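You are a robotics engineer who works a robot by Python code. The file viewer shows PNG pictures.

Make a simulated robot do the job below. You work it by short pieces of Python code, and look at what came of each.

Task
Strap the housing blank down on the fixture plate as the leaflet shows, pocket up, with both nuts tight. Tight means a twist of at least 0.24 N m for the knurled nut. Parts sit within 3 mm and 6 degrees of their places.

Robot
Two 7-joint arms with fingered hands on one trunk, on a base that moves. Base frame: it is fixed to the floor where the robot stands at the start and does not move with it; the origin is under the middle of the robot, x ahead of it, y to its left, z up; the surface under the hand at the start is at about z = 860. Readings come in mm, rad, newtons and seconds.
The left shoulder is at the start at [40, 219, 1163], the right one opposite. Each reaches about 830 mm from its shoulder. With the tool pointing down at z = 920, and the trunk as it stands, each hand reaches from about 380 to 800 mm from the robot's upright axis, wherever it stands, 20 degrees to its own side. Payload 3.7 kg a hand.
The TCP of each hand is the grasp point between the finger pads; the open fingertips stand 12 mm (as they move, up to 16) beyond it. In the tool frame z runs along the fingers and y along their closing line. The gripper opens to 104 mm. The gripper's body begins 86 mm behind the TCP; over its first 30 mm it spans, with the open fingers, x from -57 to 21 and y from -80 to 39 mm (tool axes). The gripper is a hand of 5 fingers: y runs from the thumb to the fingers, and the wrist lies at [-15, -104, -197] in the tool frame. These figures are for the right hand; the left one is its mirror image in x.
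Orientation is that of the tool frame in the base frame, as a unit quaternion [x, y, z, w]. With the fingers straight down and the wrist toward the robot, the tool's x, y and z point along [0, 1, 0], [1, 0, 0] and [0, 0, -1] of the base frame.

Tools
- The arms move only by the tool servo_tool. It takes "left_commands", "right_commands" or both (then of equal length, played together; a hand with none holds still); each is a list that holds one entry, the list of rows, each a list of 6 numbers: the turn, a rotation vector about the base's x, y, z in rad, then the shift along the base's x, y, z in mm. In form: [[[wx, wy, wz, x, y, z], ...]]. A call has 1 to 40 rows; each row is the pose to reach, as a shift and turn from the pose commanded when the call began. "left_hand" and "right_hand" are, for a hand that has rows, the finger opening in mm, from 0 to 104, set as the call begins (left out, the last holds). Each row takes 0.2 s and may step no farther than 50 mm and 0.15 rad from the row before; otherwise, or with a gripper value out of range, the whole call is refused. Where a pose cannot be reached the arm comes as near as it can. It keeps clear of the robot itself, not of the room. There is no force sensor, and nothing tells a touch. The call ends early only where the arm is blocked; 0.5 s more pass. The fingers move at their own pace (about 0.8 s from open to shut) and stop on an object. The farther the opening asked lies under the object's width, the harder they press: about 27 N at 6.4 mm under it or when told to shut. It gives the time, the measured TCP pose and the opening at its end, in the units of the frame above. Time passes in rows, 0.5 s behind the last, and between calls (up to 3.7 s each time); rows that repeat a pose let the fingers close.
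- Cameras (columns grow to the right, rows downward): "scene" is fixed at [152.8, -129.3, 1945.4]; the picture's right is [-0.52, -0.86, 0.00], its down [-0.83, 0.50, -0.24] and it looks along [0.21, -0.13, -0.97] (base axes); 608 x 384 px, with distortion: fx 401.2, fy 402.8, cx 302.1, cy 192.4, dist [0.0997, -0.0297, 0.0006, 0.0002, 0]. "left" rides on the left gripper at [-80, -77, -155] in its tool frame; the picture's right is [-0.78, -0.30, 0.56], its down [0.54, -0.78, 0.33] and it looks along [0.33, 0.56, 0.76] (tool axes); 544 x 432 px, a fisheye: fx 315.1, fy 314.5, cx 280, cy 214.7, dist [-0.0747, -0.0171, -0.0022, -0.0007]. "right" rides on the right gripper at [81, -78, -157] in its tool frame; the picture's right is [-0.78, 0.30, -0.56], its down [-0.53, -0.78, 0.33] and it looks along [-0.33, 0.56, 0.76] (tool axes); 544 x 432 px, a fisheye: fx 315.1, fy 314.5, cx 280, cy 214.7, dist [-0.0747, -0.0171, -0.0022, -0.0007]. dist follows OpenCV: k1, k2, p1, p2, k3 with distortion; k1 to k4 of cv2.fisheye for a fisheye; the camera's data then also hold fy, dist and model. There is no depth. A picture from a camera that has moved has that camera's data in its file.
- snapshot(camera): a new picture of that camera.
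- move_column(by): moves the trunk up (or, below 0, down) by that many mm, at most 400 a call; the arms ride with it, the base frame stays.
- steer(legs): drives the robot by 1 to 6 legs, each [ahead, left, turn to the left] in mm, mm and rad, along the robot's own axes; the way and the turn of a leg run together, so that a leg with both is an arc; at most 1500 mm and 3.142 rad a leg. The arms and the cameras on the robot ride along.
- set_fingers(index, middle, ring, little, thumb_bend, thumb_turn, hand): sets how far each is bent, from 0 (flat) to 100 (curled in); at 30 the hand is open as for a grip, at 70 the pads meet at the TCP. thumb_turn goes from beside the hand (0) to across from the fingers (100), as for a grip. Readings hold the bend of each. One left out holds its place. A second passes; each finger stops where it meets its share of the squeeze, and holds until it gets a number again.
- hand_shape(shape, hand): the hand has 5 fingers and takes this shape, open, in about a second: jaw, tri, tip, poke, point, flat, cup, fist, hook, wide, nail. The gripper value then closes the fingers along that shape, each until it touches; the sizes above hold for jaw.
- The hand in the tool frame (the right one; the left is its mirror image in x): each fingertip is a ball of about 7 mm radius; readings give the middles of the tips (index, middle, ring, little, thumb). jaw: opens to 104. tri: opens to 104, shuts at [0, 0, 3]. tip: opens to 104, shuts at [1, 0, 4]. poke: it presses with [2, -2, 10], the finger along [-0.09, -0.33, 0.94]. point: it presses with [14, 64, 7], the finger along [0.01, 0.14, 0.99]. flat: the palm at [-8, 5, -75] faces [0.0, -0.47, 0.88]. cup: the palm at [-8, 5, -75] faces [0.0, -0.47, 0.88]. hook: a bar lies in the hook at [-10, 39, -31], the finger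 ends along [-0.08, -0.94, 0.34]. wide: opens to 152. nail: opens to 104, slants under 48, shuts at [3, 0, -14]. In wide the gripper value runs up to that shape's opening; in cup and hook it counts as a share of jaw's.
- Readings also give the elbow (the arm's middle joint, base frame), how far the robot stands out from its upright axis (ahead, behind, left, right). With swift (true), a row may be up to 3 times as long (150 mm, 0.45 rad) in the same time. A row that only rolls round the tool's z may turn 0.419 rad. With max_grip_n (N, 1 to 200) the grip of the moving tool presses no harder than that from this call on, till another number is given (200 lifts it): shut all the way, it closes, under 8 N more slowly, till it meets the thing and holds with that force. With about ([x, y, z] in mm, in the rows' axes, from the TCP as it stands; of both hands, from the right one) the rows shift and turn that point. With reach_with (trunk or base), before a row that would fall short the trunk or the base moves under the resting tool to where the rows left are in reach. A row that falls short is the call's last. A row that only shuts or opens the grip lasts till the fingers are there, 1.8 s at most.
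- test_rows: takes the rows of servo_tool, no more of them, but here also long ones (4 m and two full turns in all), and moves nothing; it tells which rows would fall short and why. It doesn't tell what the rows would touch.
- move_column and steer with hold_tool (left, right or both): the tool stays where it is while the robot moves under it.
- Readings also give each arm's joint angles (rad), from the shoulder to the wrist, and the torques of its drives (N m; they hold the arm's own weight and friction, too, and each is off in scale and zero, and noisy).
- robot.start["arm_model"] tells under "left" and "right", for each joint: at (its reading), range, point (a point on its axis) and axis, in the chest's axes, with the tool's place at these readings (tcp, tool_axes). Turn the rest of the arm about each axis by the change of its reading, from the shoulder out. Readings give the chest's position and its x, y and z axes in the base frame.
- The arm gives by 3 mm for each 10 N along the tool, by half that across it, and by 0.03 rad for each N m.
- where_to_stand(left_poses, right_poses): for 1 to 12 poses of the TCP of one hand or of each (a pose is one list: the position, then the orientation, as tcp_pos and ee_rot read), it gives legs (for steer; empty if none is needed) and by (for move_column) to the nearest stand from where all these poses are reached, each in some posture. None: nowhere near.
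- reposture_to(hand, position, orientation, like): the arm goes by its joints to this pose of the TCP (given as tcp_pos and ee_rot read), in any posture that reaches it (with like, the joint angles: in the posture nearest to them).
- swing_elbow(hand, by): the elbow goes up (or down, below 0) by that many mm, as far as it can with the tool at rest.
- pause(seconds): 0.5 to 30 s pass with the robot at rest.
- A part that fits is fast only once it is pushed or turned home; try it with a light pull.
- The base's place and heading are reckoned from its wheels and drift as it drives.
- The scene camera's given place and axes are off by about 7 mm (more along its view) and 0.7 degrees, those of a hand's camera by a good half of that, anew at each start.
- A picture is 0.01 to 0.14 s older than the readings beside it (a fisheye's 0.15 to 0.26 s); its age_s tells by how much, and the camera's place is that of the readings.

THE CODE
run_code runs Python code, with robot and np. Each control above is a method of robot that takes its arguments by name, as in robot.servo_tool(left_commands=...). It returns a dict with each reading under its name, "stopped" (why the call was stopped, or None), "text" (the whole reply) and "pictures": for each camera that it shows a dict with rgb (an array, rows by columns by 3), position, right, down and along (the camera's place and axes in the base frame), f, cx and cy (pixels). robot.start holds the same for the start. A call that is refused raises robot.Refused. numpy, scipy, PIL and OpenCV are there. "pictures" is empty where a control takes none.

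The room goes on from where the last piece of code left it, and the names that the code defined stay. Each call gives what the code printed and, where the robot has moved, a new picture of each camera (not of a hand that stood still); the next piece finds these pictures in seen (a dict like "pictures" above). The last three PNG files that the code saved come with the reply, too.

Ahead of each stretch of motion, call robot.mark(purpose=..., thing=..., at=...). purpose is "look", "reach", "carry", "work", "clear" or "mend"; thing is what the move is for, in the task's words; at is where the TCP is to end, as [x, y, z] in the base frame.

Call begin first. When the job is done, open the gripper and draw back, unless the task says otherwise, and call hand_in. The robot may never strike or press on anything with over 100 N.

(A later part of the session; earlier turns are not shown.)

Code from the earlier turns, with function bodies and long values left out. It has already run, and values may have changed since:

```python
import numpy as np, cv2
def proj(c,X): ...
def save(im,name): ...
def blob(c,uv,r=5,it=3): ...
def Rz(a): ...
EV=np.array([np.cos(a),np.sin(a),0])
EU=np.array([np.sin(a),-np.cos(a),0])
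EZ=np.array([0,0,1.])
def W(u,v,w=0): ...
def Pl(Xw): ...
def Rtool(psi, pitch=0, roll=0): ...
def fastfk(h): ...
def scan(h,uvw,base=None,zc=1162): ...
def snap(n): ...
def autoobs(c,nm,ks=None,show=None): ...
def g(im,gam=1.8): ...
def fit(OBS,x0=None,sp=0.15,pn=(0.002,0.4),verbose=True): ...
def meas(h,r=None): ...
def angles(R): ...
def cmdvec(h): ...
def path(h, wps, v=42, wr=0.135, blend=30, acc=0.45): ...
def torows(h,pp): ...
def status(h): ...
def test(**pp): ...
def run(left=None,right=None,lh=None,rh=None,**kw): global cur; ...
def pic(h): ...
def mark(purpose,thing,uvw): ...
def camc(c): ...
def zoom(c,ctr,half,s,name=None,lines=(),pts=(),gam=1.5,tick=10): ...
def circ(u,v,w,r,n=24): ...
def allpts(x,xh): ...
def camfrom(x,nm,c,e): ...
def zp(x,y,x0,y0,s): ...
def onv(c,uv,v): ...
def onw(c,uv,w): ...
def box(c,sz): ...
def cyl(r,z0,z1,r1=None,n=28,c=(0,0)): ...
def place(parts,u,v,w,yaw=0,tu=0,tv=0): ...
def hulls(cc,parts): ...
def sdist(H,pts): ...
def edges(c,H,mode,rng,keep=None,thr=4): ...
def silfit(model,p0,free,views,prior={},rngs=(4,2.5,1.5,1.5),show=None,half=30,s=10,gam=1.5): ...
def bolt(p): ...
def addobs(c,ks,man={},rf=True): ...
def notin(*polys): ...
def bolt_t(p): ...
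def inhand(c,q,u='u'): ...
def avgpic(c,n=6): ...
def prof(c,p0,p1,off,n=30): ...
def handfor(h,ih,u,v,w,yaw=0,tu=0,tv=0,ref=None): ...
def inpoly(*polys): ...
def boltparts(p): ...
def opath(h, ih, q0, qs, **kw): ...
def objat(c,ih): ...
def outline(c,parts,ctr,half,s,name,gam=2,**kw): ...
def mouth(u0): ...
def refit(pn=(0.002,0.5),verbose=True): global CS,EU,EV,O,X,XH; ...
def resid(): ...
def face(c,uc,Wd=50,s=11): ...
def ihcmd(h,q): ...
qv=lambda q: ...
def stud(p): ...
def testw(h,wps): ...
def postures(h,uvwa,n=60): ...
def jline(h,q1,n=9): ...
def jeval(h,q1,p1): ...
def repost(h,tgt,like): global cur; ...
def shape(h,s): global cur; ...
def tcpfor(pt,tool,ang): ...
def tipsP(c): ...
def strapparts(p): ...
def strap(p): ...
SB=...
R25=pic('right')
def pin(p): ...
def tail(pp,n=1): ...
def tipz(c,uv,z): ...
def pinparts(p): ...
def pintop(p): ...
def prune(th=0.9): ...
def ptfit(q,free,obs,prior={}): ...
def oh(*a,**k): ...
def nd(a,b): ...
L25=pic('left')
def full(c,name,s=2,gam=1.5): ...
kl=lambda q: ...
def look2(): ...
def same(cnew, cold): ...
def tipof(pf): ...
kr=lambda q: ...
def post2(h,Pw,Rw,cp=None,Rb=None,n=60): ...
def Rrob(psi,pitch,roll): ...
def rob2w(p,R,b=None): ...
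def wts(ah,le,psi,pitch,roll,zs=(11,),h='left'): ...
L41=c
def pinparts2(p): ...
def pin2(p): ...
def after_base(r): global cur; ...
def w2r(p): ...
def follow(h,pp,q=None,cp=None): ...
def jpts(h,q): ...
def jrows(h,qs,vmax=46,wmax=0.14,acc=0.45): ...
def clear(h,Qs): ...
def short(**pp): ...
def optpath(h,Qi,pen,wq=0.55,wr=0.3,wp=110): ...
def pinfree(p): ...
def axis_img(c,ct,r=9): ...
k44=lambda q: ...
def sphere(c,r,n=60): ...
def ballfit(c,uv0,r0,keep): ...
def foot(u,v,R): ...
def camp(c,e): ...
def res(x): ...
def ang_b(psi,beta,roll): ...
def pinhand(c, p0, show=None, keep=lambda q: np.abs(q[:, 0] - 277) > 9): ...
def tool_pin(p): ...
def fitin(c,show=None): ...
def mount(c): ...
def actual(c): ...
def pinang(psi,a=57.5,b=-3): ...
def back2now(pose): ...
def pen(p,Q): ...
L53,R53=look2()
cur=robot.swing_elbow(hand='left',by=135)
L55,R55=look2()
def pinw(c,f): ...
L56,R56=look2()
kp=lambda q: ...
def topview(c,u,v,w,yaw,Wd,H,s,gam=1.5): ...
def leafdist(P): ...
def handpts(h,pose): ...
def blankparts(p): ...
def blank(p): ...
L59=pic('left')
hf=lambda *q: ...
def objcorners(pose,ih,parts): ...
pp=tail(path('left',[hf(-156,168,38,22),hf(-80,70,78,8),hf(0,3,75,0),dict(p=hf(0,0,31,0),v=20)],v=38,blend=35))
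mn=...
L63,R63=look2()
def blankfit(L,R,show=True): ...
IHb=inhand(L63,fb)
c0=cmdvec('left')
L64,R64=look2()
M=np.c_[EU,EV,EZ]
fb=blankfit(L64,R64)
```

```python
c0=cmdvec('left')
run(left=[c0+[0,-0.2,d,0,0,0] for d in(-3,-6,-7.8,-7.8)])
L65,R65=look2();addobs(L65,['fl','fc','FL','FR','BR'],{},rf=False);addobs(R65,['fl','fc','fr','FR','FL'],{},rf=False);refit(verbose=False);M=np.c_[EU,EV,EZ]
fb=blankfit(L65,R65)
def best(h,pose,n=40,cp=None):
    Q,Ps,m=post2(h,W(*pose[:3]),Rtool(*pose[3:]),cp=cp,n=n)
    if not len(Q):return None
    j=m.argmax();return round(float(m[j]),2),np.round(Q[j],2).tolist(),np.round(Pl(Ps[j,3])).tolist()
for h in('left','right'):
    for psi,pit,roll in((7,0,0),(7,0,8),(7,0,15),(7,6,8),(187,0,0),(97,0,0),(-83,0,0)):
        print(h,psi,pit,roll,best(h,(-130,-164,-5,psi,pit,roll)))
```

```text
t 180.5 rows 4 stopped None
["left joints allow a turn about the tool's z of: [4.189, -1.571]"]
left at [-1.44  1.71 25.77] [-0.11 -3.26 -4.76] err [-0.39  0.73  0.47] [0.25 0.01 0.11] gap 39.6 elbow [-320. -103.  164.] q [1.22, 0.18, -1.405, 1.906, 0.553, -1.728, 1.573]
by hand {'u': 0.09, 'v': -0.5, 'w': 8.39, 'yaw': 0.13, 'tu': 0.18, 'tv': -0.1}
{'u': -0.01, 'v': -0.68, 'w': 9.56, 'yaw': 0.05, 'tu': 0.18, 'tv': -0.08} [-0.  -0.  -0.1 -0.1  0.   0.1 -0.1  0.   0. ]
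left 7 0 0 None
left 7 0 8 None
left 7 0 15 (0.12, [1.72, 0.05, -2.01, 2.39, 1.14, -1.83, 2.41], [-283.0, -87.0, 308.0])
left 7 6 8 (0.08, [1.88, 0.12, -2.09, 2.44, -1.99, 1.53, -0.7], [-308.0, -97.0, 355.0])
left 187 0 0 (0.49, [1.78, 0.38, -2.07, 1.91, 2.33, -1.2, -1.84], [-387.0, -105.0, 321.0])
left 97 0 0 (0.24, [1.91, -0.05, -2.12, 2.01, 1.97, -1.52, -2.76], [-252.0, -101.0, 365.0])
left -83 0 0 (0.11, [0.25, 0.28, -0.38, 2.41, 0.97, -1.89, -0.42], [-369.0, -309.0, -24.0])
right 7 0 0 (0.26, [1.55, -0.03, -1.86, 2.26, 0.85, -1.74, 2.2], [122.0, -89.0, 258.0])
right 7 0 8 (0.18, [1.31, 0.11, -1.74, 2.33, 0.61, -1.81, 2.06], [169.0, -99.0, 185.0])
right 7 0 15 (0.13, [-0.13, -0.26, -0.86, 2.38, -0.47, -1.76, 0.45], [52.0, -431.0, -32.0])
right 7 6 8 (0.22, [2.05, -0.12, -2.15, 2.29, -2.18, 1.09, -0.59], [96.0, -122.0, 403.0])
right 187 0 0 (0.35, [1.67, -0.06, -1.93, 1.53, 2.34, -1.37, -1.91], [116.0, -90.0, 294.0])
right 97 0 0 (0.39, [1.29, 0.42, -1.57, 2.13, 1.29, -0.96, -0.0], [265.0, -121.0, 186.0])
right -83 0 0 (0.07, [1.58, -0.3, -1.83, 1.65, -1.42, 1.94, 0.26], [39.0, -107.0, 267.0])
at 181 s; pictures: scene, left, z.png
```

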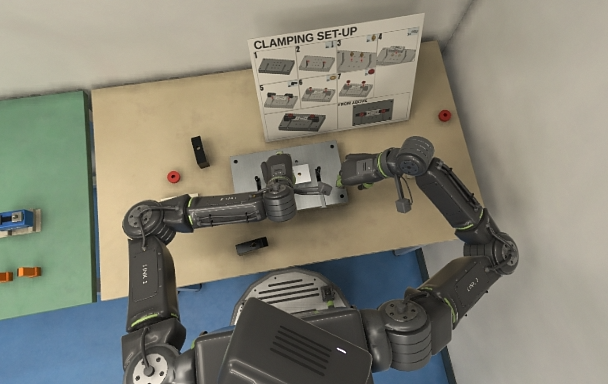

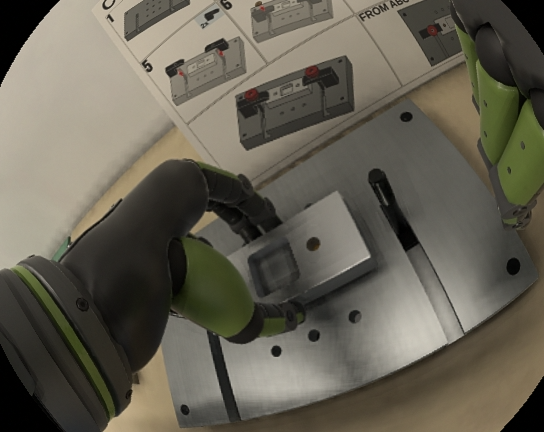

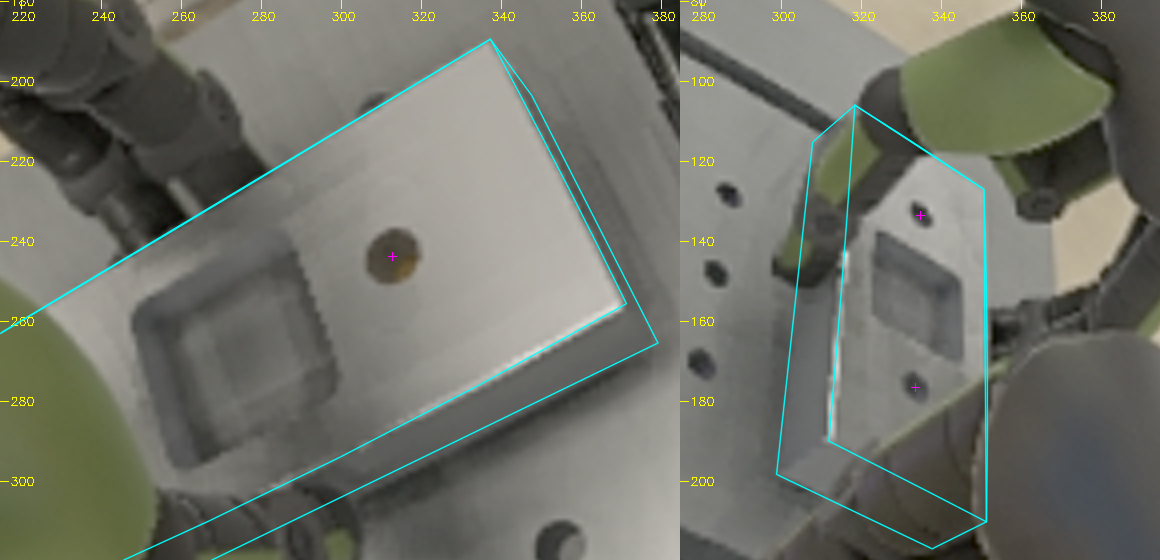

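```python
SA=dict(SB);SA.update(u=-230.6,v=126.6,yaw=98)
SA=silfit(strap,SA,['u','v','yaw'],[(L59,'dark'),(R25,'dark'),(L41 if 0 else L25,'dark')],show='z.png',half=46,s=4)
def grasp_strap(q,psi,pitch=-2,roll=0,x=-24,z=32.5,tp=(0,-1,3.7)):
    pt=Pl(place([np.array([[x,0,z]],float)],q['u'],q['v'],q['w'],q['yaw'])[0][0]);return tcpfor(pt,tp,(psi,pitch,roll))
gB=grasp_strap(SB,SB['yaw']);gA=grasp_strap(SA,SA['yaw']-180);print(gB,gA)
cl=cmdvec('left')
ppl=np.vstack([[cl+[0,0,1.5,0,0,0]]*2,path('left',[dict(p=cl+[-2,0,70,0,0,0],v=30),(-130,70,100,-45,-2,0),gA+[0,0,45,0,0,0]],blend=40)[1:]])
print(len(ppl),short(left=np.vstack([ppl,[gA+[0,0,20,0,0,0],gA]])))
for via in ((30,-85,105,48,0,0),(20,-60,105,60,0,0)):
    ppr=path('right',[via,(-100,-135,70,18,-2,0),gB+[0,0,42,0,0,0]],blend=50)
    print(len(ppr),short(right=np.vstack([ppr,[gB+[0,0,20,0,0,0],gB]])))
    for o in follow('right',ppr)[::3]:print(np.round(o[0],2),round(o[1],3),np.round(o[2]))
```

```text
{'u': (-230.38, 0.04), 'v': (127.07, 0.08), 'yaw': (97.53, 0.09)} n [259, 272, 281] med 0.28
[-140.82 -164.41   -0.07    6.93   -2.      0.  ] [-226.37  103.39   -0.07  -82.47   -2.      0.  ]
16 every row is in reach
12 right hand would fall short: row 6, 7, 8, 9, 10, 11, 12, 13, 14 (row 6: the arm would meet the other arm; short by 35.0 mm and 0.14 rad; the last pose is in reach with the trunk moved by -50.0 mm; with reach_with the robot looks for a place from which the rows
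[ 0.63  1.   -0.41  2.07  1.64 -1.5  -0.55] 0.0 [ 413. -287.  136.]
[ 0.8   0.84 -0.55  2.31  1.33 -1.53  0.13] 0.0 [ 381. -239.  128.]
[ 0.96  0.48 -0.88  2.46  0.86 -1.83  0.85] 0.0 [ 285. -164.  113.]
[ 1.39  0.11 -1.53  2.34  0.79 -1.94  1.81] 0.0 [166. -93. 212.]
13 right hand would fall short: row 5, 6, 7, 8, 9, 10, 11, 12, 13, 14, 15 (row 5: the arm would meet the other arm; short by 17.0 mm and 0.07 rad; the last pose is in reach with the trunk moved by -50.0 mm; with reach_with the robot looks for a place from which t
[ 0.64  0.99 -0.41  2.06  1.64 -1.5  -0.55] 0.0 [ 411. -284.  135.]
[ 0.86  0.75 -0.6   2.21  1.35 -1.55  0.02] 0.0 [ 359. -215.  125.]
[ 0.95  0.49 -0.85  2.39  0.91 -1.74  0.69] 0.0 [ 288. -166.  112.]
[ 1.23  0.23 -1.35  2.4   0.72 -1.94  1.49] 0.0 [ 207. -109.  170.]
[ 1.46 -0.05 -1.65  2.27  0.85 -1.96  2.06] 0.0 [118. -91. 233.]
at 181 s; pictures: scene, z.png
```

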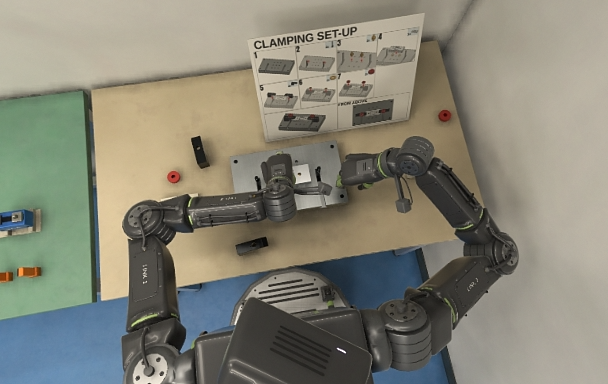

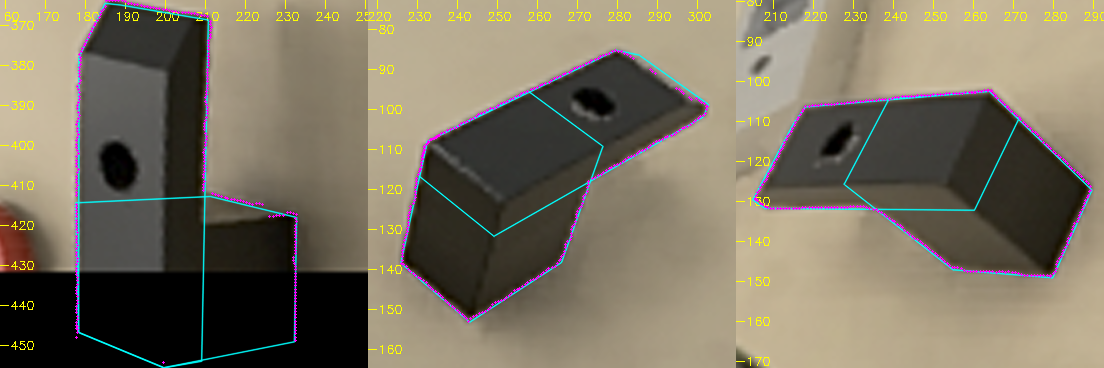

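```python
def delay(h,pp,n): return np.vstack([[cmdvec(h)]]*n+[pp]) if n else pp
def pad(a,b):
    N=max(len(a),len(b));return [np.vstack([p]+[p[-1:]]*(N-len(p))) for p in(a,b)]
def short2(l,r):
    l,r=pad(l,r);t=robot.test_rows(left_commands=[torows('left',l)],right_commands=[torows('right',r)])['text'];return [x[:230] for x in t.split('\n') if 'fingertips' not in x]
ppl=np.vstack([[cl+[0,0,1.8,0,0,0]]*2,path('left',[dict(p=cl+[-2,0,74,0,0,0],v=30),(-130,70,100,-45,-2,0),gA+[0,0,45,0,0,0]],blend=35)])
for via in ((20,-70,72,55,0,0),(0,-80,70,60,0,0),(-20,-85,66,55,0,0)):
  ppr=path('right',[via,gB+[0,0,42,0,0,0]],blend=70)
  for n in(7,9):
    print(via,n,len(ppl),len(ppr),short2(ppl,delay('right',np.vstack([ppr,[gB+[0,0,20,0,0,0],gB]]),n)))
  for o in follow('right',ppr)[::3]:print(np.round(o[0],2),round(o[1],3),np.round(o[2]))
print(np.round(ppl))
```

```text
(20, -70, 72, 55, 0, 0) 7 17 12 ['every row is in reach']
(20, -70, 72, 55, 0, 0) 9 17 12 ['every row is in reach']
[ 0.63  0.99 -0.41  2.07  1.64 -1.49 -0.55] 0.0 [ 412. -286.  134.]
[ 0.78  0.76 -0.63  2.29  1.22 -1.51  0.14] 0.0 [ 360. -228.  110.]
[ 0.85  0.42 -0.93  2.43  0.7  -1.82  0.8 ] 0.0 [ 267. -176.   82.]
[ 1.37  0.1  -1.57  2.34  0.76 -1.93  1.82] 0.0 [164. -94. 205.]
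(0, -80, 70, 60, 0, 0) 7 17 13 ['every row is in reach']
(0, -80, 70, 60, 0, 0) 9 17 13 ['every row is in reach']
[ 0.63  0.99 -0.41  2.07  1.64 -1.5  -0.56] 0.0 [ 412. -286.  134.]
[ 0.77  0.76 -0.62  2.26  1.29 -1.5   0.01] 0.0 [ 361. -230.  109.]
[ 0.84  0.45 -0.9   2.41  0.78 -1.75  0.68] 0.0 [ 275. -179.   84.]
[ 1.2   0.2  -1.42  2.39  0.65 -1.93  1.52] 0.0 [ 197. -111.  157.]
[ 1.46 -0.05 -1.65  2.27  0.85 -1.96  2.06] 0.0 [118. -91. 233.]
(-20, -85, 66, 55, 0, 0) 7 17 13 ['every row is in reach']
(-20, -85, 66, 55, 0, 0) 9 17 13 ['every row is in reach']
[ 0.63  0.99 -0.41  2.07  1.64 -1.5  -0.55] 0.0 [ 412. -286.  134.]
[ 0.76  0.77 -0.62  2.27  1.28 -1.5   0.03] 0.0 [ 363. -233.  108.]
[ 0.84  0.43 -0.91  2.4   0.77 -1.75  0.69] 0.0 [ 270. -178.   82.]
[ 1.2   0.19 -1.42  2.38  0.65 -1.93  1.52] 0.0 [ 194. -111.  158.]
[ 1.46 -0.05 -1.65  2.27  0.85 -1.96  2.06] 0.0 [118. -91. 233.]
[[  -1.    1.   27.   -0.   -3.   -5.]
 [  -1.    1.   27.   -0.   -3.   -5.]
 [  -1.    1.   32.   -0.   -3.   -5.]
 [  -2.    1.   51.   -0.   -3.   -5.]
 [  -5.    2.   81.   -1.   -3.   -5.]
 [ -24.   13.   98.   -8.   -3.   -4.]
 [ -46.   24.  100.  -15.   -3.   -3.]
 [ -67.   36.  100.  -23.   -3.   -2.]
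 [ -89.   47.  100.  -30.   -2.   -2.]
 [-110.   59.   99.  -38.   -2.   -1.]
 [-131.   69.   95.  -46.   -2.   -0.]
 [-151.   77.   88.  -53.   -2.   -0.]
 [-170.   84.   77.  -61.   -2.    0.]
 [-190.   91.   66.  -68.   -2.    0.]
 [-209.   97.   55.  -76.   -2.    0.]
 [-222.  102.   47.  -81.   -2.    0.]
 [-226.  103.   45.  -82.   -2.    0.]]
at 181 s; pictures: scene
```

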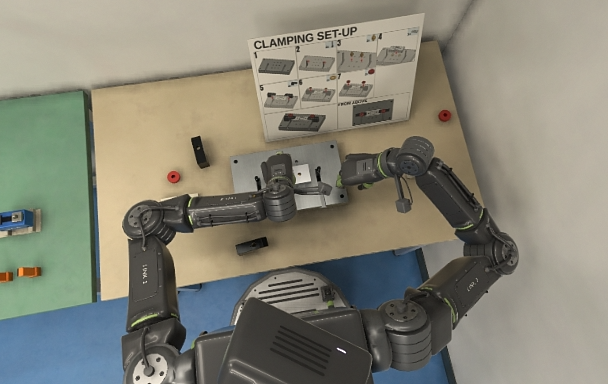

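```python
ppr=path('right',[(0,-80,72,60,0,0),gB+[0,0,42,0,0,0]],blend=70)
mark('reach','strap',gB)
run(left=ppl,right=delay('right',ppr,7),lh=68,rh=50)
shape('right','tri')
L66,R66=look2()
outline(R66,strap(SB),(255,275),(90,80),5,'r.png',gam=2,tick=20)
outline(L66,strap(SA),(280,275),(90,80),5,'l.png',gam=2,tick=20);
```

```text
t 185.6 rows 20 stopped None
["left joints allow a turn about the tool's z of: [1.222, -4.014]", "right joints allow a turn about the tool's z of: [0.873, -4.887]"]
left at [-227.33  103.04   43.82] [-82.32  -2.43  -0.07] err [-0.96 -0.35 -1.12] [-0.01 -0.44  0.15] gap 68.6 elbow [-472. -158.  195.] q [1.229, 0.689, -1.089, 1.325, 1.782, -1.307, -0.911]
right at [-143.13 -164.31   39.92] [ 6.74 -2.29 -0.05] err [-2.3   0.1  -2.02] [ 0.29 -0.01 -0.18] gap 49.0 elbow [116. -96. 211.] q [1.391, -0.056, -1.618, 2.26, 0.799, -2.018, 2.019]
[[8.1, 58.7, 3.0], [-9.1, 56.4, 4.0], [-24.5, -6.8, -54.8], [-35.5, -8.1, -61.2], [0.1, -59.3, 1.8]] [31.0, 32.0, 95.0, 96.0, 33.0, 98.0] 98.0
r.png [165 195] 5
l.png [190 195] 5
at 187 s; pictures: scene, right, left, r.png, l.png
```

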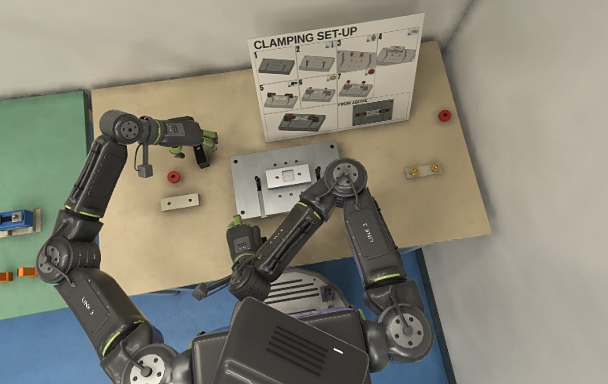

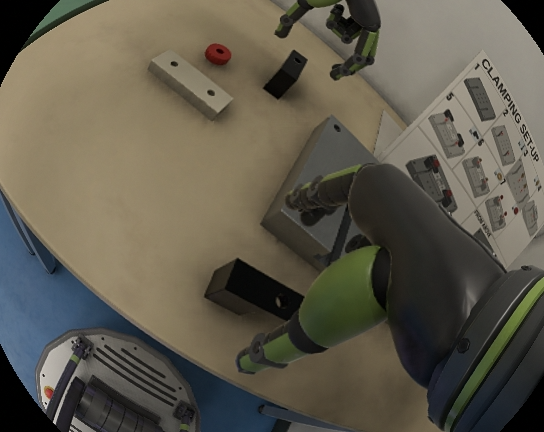

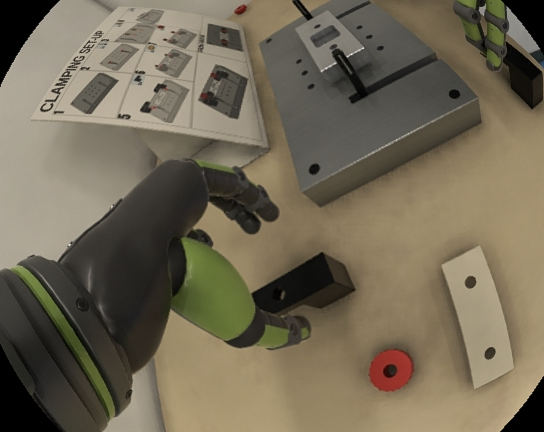

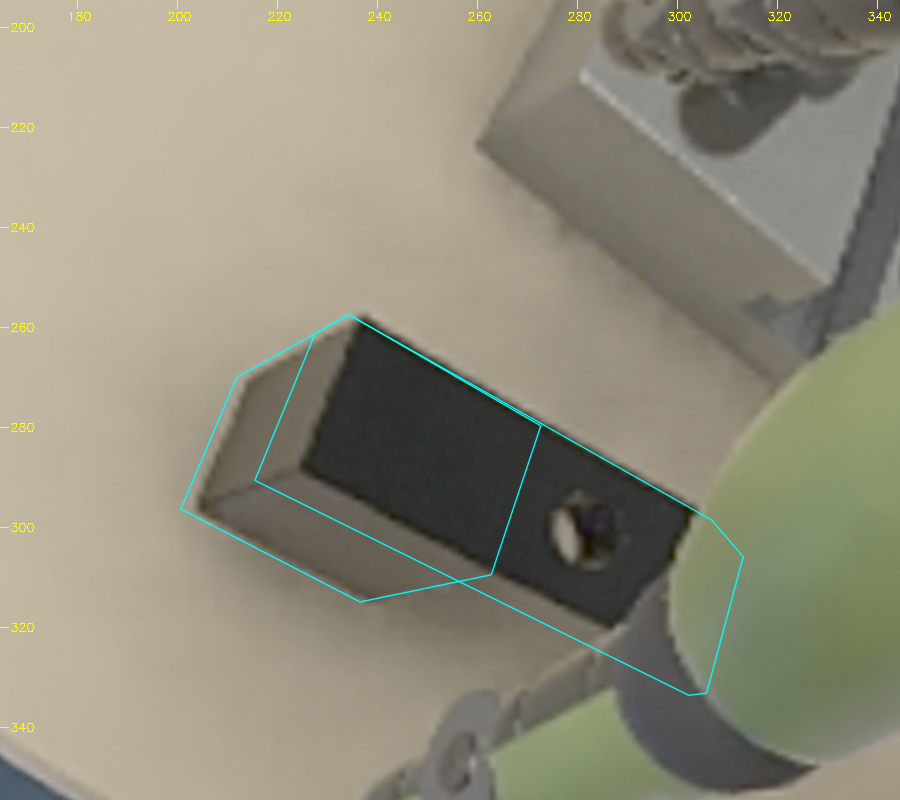

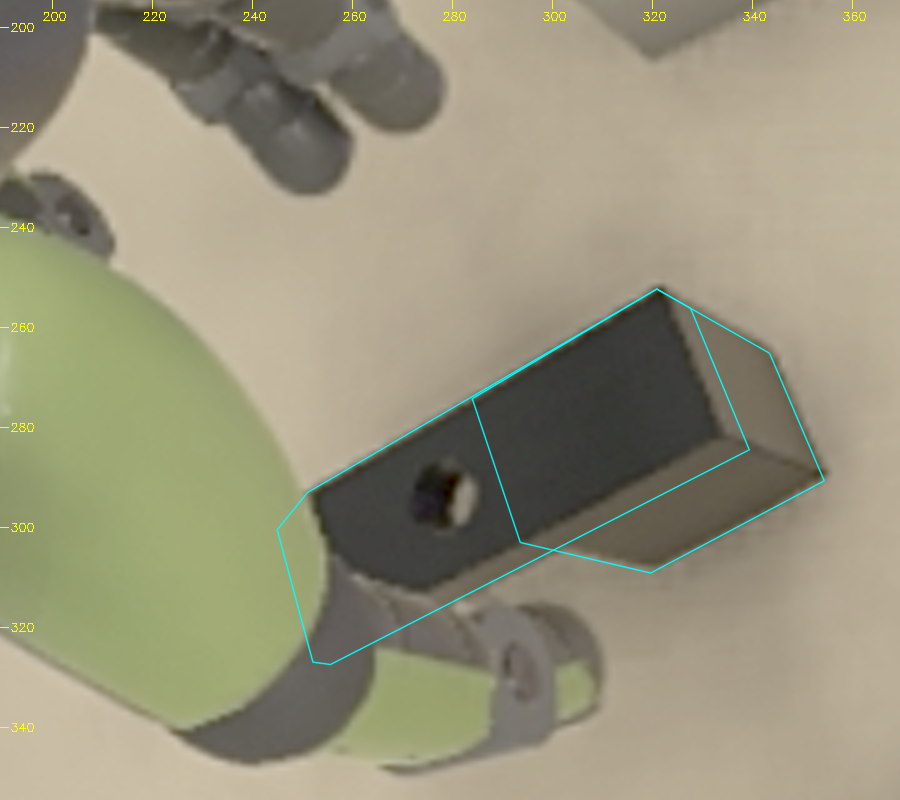

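```python
addobs(L66,['FL','BL','bl','bc'],{},rf=False);addobs(R66,['BL'],{'hA':blob(R66,(211,93),4,5)},rf=False);refit(verbose=False);M=np.c_[EU,EV,EZ]
kR=lambda q:(q[:,0]<298)&(q[:,1]<316)
SB1=silfit(strap,SB,['u','v','yaw'],[(R66,'dark',kR)])
p_,Ra=actual(R66);print(Pl(p_),cmdvec('right'))
gB=grasp_strap(SB1,SB1['yaw']);gB[:3]-=[-1.5,0,-1.0];print(gB)
IH0=(lambda R:(R.T@(W(SB1['u'],SB1['v'],SB1['w'])-W(*gB[:3])),R.T@M@Rz(np.radians(SB1['yaw']))))(Rtool(*gB[3:]))
hf=lambda *q:handfor('right',IH0,*q)
pre=path('right',[gB],v=20)
car=np.array([hf(-117,-160,-15,7),hf(-112,-135,7,6),hf(-103,-95,18,4),hf(-93,-55,30,2),hf(-84,-15,35,0.5),hf(-82,0,33,0),hf(-82,0,15,0),hf(-82,0,0,0)])
print(short(right=np.vstack([pre,car])))
for o in follow('right',np.vstack([pre[-1:],car])):print(np.round(o[0],2),round(o[1],3),np.round(o[2]))
```

```text
{'u': (-116.2, 0.07), 'v': (-161.82, 0.08), 'yaw': (6.53, 0.18)} n [240] med 0.1
[-142.   -163.62   40.13] [-141.   -164.22   41.77    6.91   -2.     -0.  ]
[-138.64 -163.69    0.93    6.53   -2.      0.  ]
every row is in reach
[ 1.34 -0.02 -1.74  2.25  0.69 -1.95  2.05] 0.0 [123. -96. 194.]
[ 1.39 -0.03 -1.69  2.27  0.76 -1.96  2.04] 0.0 [122. -92. 212.]
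[ 1.44  0.03 -1.61  2.24  0.82 -1.93  1.97] 0.0 [140. -88. 228.]
[ 1.47  0.11 -1.58  2.18  0.83 -1.86  1.87] 0.0 [166. -88. 239.]
[ 1.5   0.18 -1.55  2.09  0.85 -1.79  1.78] 0.0 [186. -89. 249.]
[ 1.52  0.22 -1.53  1.99  0.85 -1.72  1.69] 0.0 [201. -90. 254.]
[ 1.51  0.23 -1.52  1.93  0.88 -1.68  1.63] 0.0 [203. -91. 254.]
[ 1.48  0.23 -1.55  1.92  0.85 -1.66  1.64] 0.0 [204. -92. 244.]
[ 1.46  0.23 -1.58  1.92  0.81 -1.64  1.65] 0.0 [204. -92. 236.]
at 187 s; pictures: scene
```

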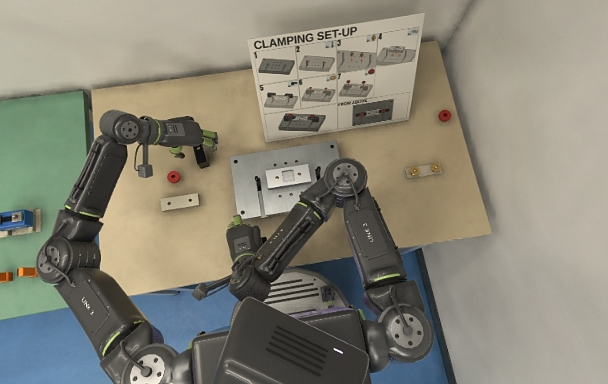

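```python
run(right=tail(pre),rh=42)
R67=pic('right');avgpic(R67,4);print(R67['tips'][[0,1,4]])
kR=lambda q:(q[:,0]<262)&(q[:,1]<300)&~((q[:,0]>232)&(q[:,1]>285))|((q[:,0]>270)&(q[:,0]<300)&(q[:,1]<280))
SB2=silfit(strap,SB1,['u','v','yaw'],[(R67,'dark',kR)],show='z.png',half=75,s=6,gam=2);print(inhand(R67,SB2)[0],IH0[0])
```

```text
t 188.9 rows 6 stopped None
["right joints allow a turn about the tool's z of: [0.873, -1.571]"]
right at [-140.32 -163.53   -0.84] [ 6.16 -2.06 -0.15] err [-1.68  0.16 -1.78] [ 0.08 -0.14 -0.38] gap 43.4 elbow [123. -99. 189.] q [1.312, -0.033, -1.724, 2.241, 0.675, -1.976, 2.026]
[[  9.2  28.    3.2]
 [ -8.8  28.6   3.8]
 [ -0.5 -29.1   2.8]]
{'u': (-115.39, 0.06), 'v': (-161.49, 0.21), 'yaw': (6.8, 0.36)} n [155] med 0.1
[-23.71  -1.57  35.91] [-22.51  -2.    37.19]
at 189 s; pictures: scene, right, z.png
```

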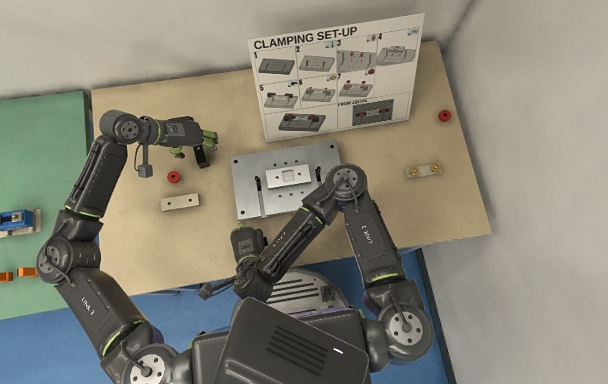

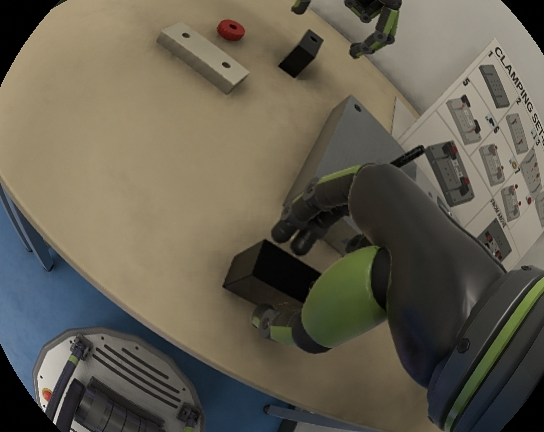

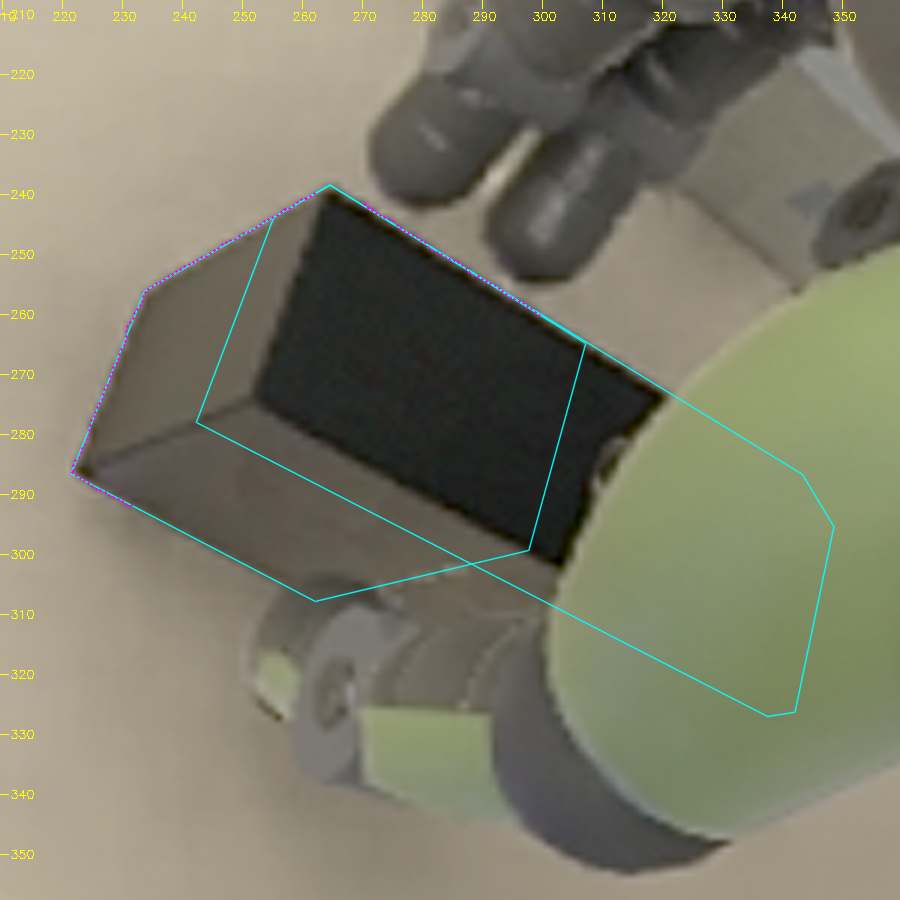

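```python
c0=cmdvec('right')
run(right=[c0],rh=0,max_grip_n=22)
R68=pic('right');avgpic(R68,4);print(R68['tips'][[0,1,4]])
kRs=lambda q:(q[:,0]<260)&(q[:,1]<300)&~((q[:,0]>236)&(q[:,1]>285))|((q[:,0]>311)&(q[:,0]<318)&(q[:,1]<280))
SB3=silfit(strap,SB2,['u','v','yaw'],[(R68,'dark',kRs)],show='z.png',half=75,s=6,gam=2,prior={'yaw':1.0});IHs=inhand(R68,SB3);print(IHs[0])
hole=lambda q:[Pl(p) for p in place([np.array(circ(0,0,q['H'],5.5))],*qv(q))[0]]
a=outline(R66,strap(SB1),(270,295),(30,25),9,None,gam=3,lines=[hole(SB1)]);SA1=silfit(strap,SA,['u','v','yaw'],[(L66,'dark',lambda q:(q[:,0]>258)&(q[:,1]<311))]);b=outline(L66,strap(SA1),(285,292),(30,25),9,None,gam=3,lines=[hole(SA1)]);save(np.hstack([a,b]),'z2.png')
```

```text
t 190.6 rows 1 stopped None
["right joints allow a turn about the tool's z of: [0.873, -1.571]"]
right at [-140.58 -163.41   -1.14] [ 6.32 -2.13 -0.06] err [-1.94  0.27 -2.08] [ 0.14 -0.05 -0.22] gap 20.4 elbow [123. -99. 189.] q [1.312, -0.033, -1.724, 2.239, 0.675, -1.976, 2.026]
[[  8.6  16.9   3.7]
 [-10.9  16.9   4.3]
 [  0.  -17.4   3.2]]
{'u': (-116.34, 0.06), 'v': (-161.28, 0.16), 'yaw': (6.45, 0.28)} n [119] med 0.11
[-23.09  -1.44  35.67]
{'u': (-230.67, 0.08), 'v': (126.69, 0.07), 'yaw': (97.8, 0.17)} n [269] med 0.19
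at 191 s; pictures: scene, right, z.png, z2.png
```

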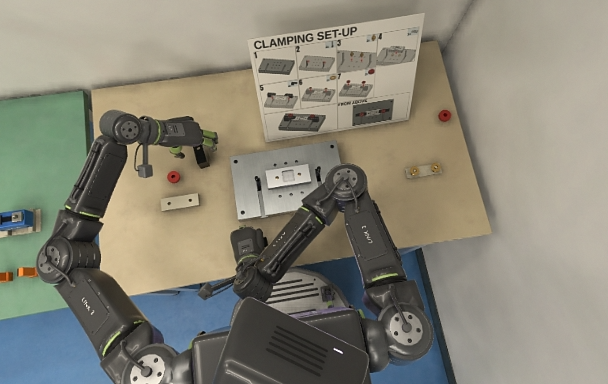

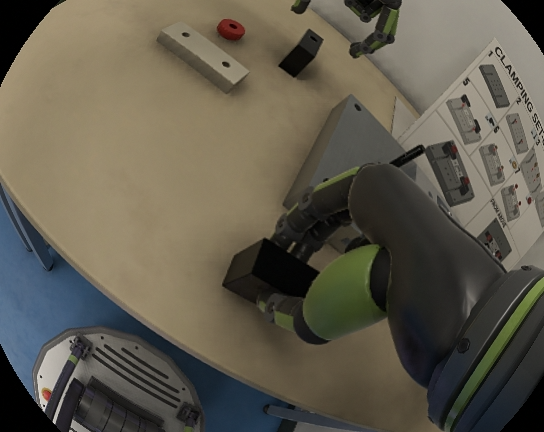

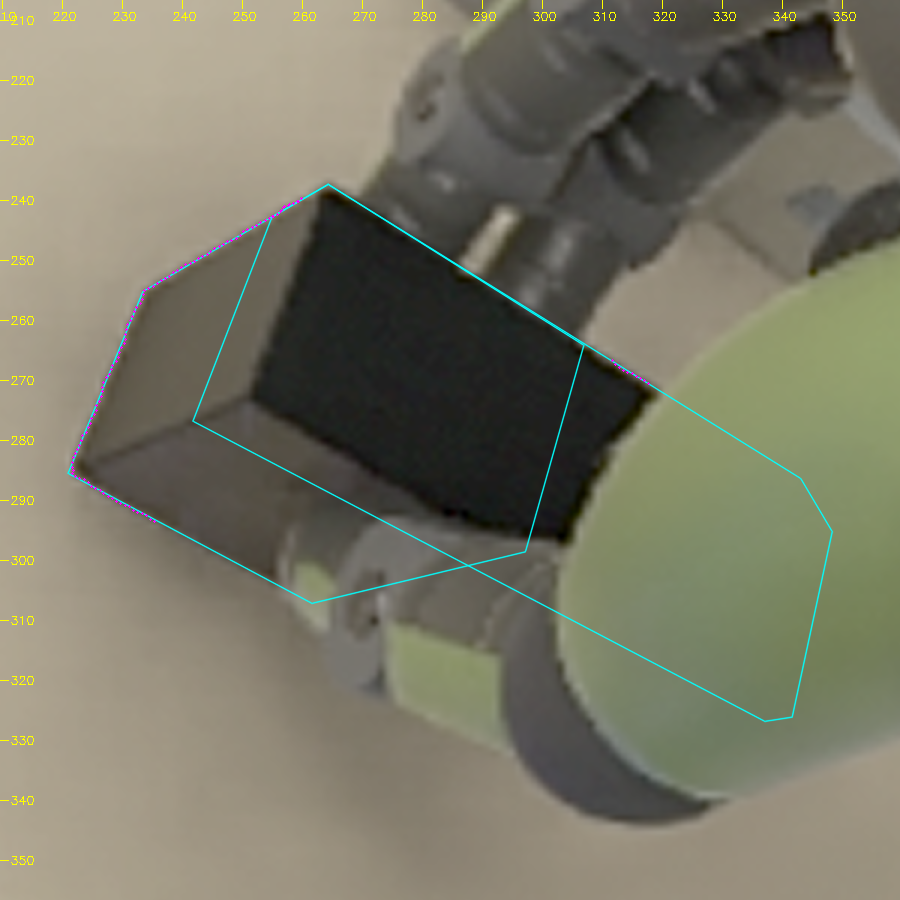

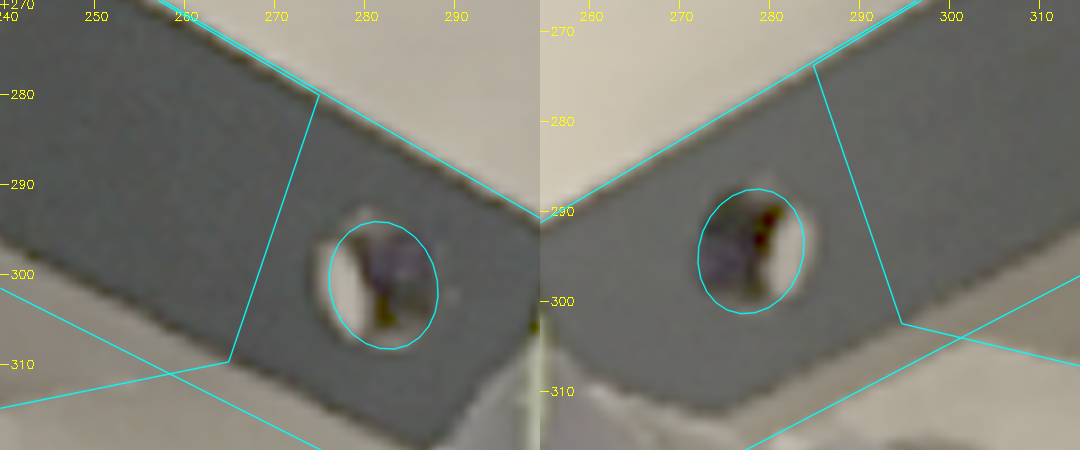

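```python
def stud(p): return place([np.r_[cyl(p['r'],33,p['h']-1),cyl(p['r'],p['h']-1,p['h'],p['r']-1)],cyl(4.4,2,33)],p['u'],p['v'],0,0,p.get('tu',0),p.get('tv',0))
def near_top(c,u,d=40):
    cc=camc(c);a=proj(cc,W(u,0,58));b=proj(cc,W(u,0,58-d));return lambda q:((q-b)@(a-b))>0
STL=silfit(stud,dict(u=-82,v=0,r=4.7,h=58,tu=0,tv=0),['u','v','r','h','tu','tv'],[(L55,'dark',near_top(L55,-82,50)),(L56,'dark',near_top(L56,-82,50)),(L66,'dark',near_top(L66,-82,45)),(R53,'dark',near_top(R53,-82,50))],prior={'tu':1.5,'tv':1.5},show='z.png',half=48,s=4,gam=2)
STR=silfit(stud,dict(u=82,v=0,r=4.7,h=58,tu=0,tv=0),['u','v','r','h','tu','tv'],[(L55,'dark',near_top(L55,82,50)),(L56,'dark',near_top(L56,82,50)),(L63,'dark',near_top(L63,82,30)),(L65,'dark',near_top(L65,82,30))],prior={'tu':1.5,'tv':1.5},show='z2.png',half=48,s=4,gam=2)
top=lambda p:Pl(place([np.array([[0,0,p['h']]])],p['u'],p['v'],0,0,p['tu'],p['tv'])[0][0]);print(top(STL),top(STR))
zoom(L56,(275,347),(36,20),16,'l.png',gam=3.5);
```

```text
{'u': (-82.27, 0.08), 'v': (0.29, 0.22), 'r': (4.32, 0.04), 'h': (57.29, 0.08), 'tu': (-0.37, 0.37), 'tv': (-0.01, 0.13)} n [183, 201, 113, 63] med 0.2
{'u': (81.1, 0.31), 'v': (-2.4, 0.53), 'r': (4.63, 0.04), 'h': (57.35, 0.11), 'tu': (-1.77, 0.63), 'tv': (0.3, 0.37)} n [160, 171, 82, 98] med 0.3
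[-82.28   0.66  57.29] [81.4  -0.63 57.33]
l.png x0,y0,s 239 327 16
at 191 s; pictures: z.png, z2.png, l.png
```

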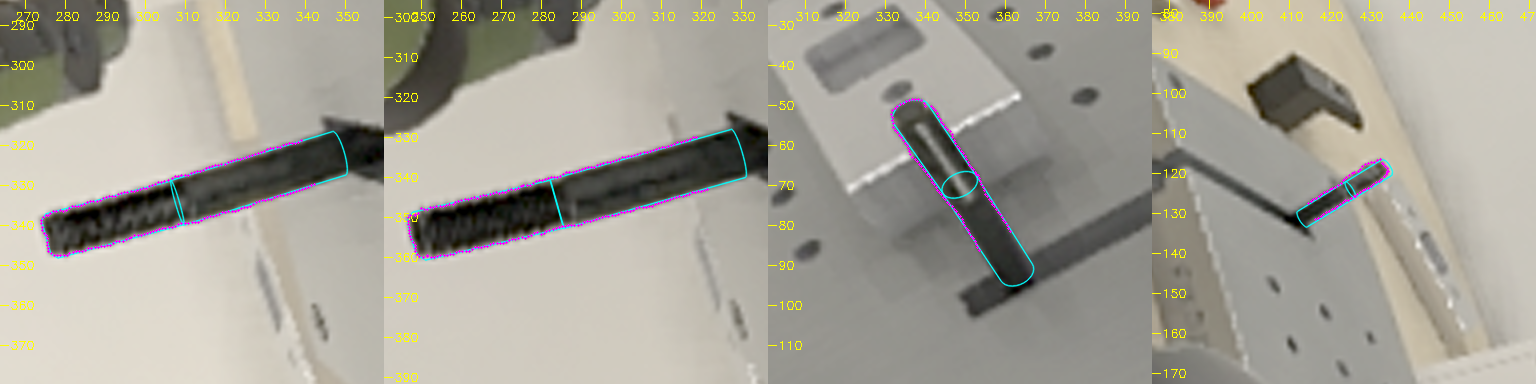

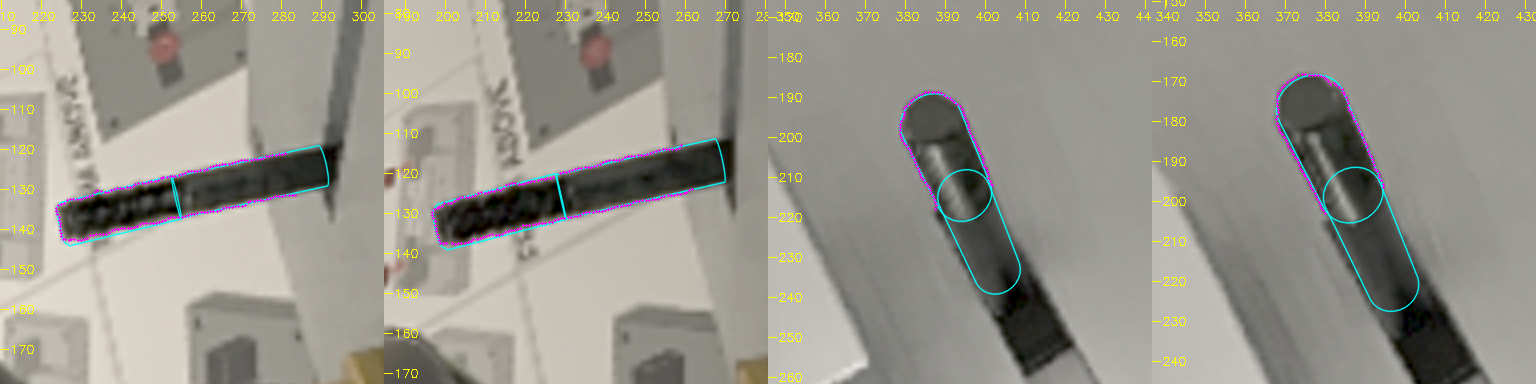

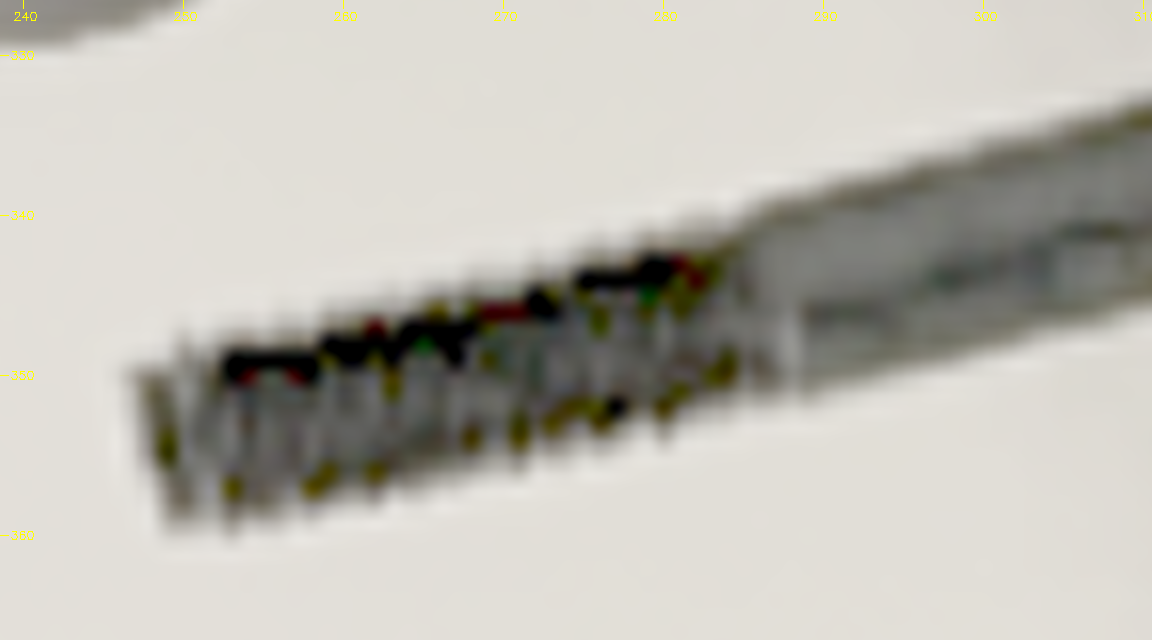

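```python
hf=lambda *q:handfor('right',IHs,*q)-[-1.0,0,-1.0,0,0,0]
mark('carry','strap',hf(-81.4,0.6,0,0))
pp=tail(path('right',[dict(p=hf(-116,-158,4,6.4),v=22),hf(-100,-75,28,3),hf(-86,-12,38,0.3),dict(p=hf(-81.4,0.6,32,0),v=10)],v=32,blend=22))
for p in pp:print(np.round(p[:4],1),np.round(objcorners(p,IHs,strapparts(SB)).min(0)))
print(short(right=pp))
run(right=pp)
L69,R69=look2();full(R69,'r.png');zoom(L69,(345,60),(70,55),7,'l.png',gam=2);
```

```text
[-138.6 -163.3    6.     6.5] [-163. -179.  -30.]
[-138.3 -162.    21.4    6.4] [-162. -177.  -14.]
[-136.  -149.7   42.4    5.9] [-160. -165.    7.]
[-130.4 -119.7   52.2    4.7] [-154. -134.   17.]
[-124.5  -88.9   60.9    3.5] [-148. -103.   25.]
[-118.1  -57.7   67.5    2.2] [-141.  -71.   32.]
[-111.3  -26.7   72.3    0.9] [-134.  -40.   37.]
[-106.5   -7.4   72.4    0.2] [-129.  -20.   37.]
[-104.3   -1.3   69.6    0. ] [-127.  -14.   34.]
[-103.6    0.7   68.7   -0. ] [-126.  -12.   33.]
[-103.6    0.7   68.7   -0. ] [-126.  -12.   33.]
every row is in reach
t 193.1 rows 11 stopped None
["right joints allow a turn about the tool's z of: [1.745, -4.014]"]
right at [-105.02    1.34   66.56] [ 0.01 -2.12 -0.36] err [-1.46  0.62 -2.11] [-0.03 -0.26  0.04] gap 19.2 elbow [200. -93. 279.] q [1.606, 0.216, -1.634, 1.943, 0.906, -1.618, 1.721]
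l.png x0,y0,s 275 5 7
at 193 s; pictures: scene, right, r.png, l.png
```

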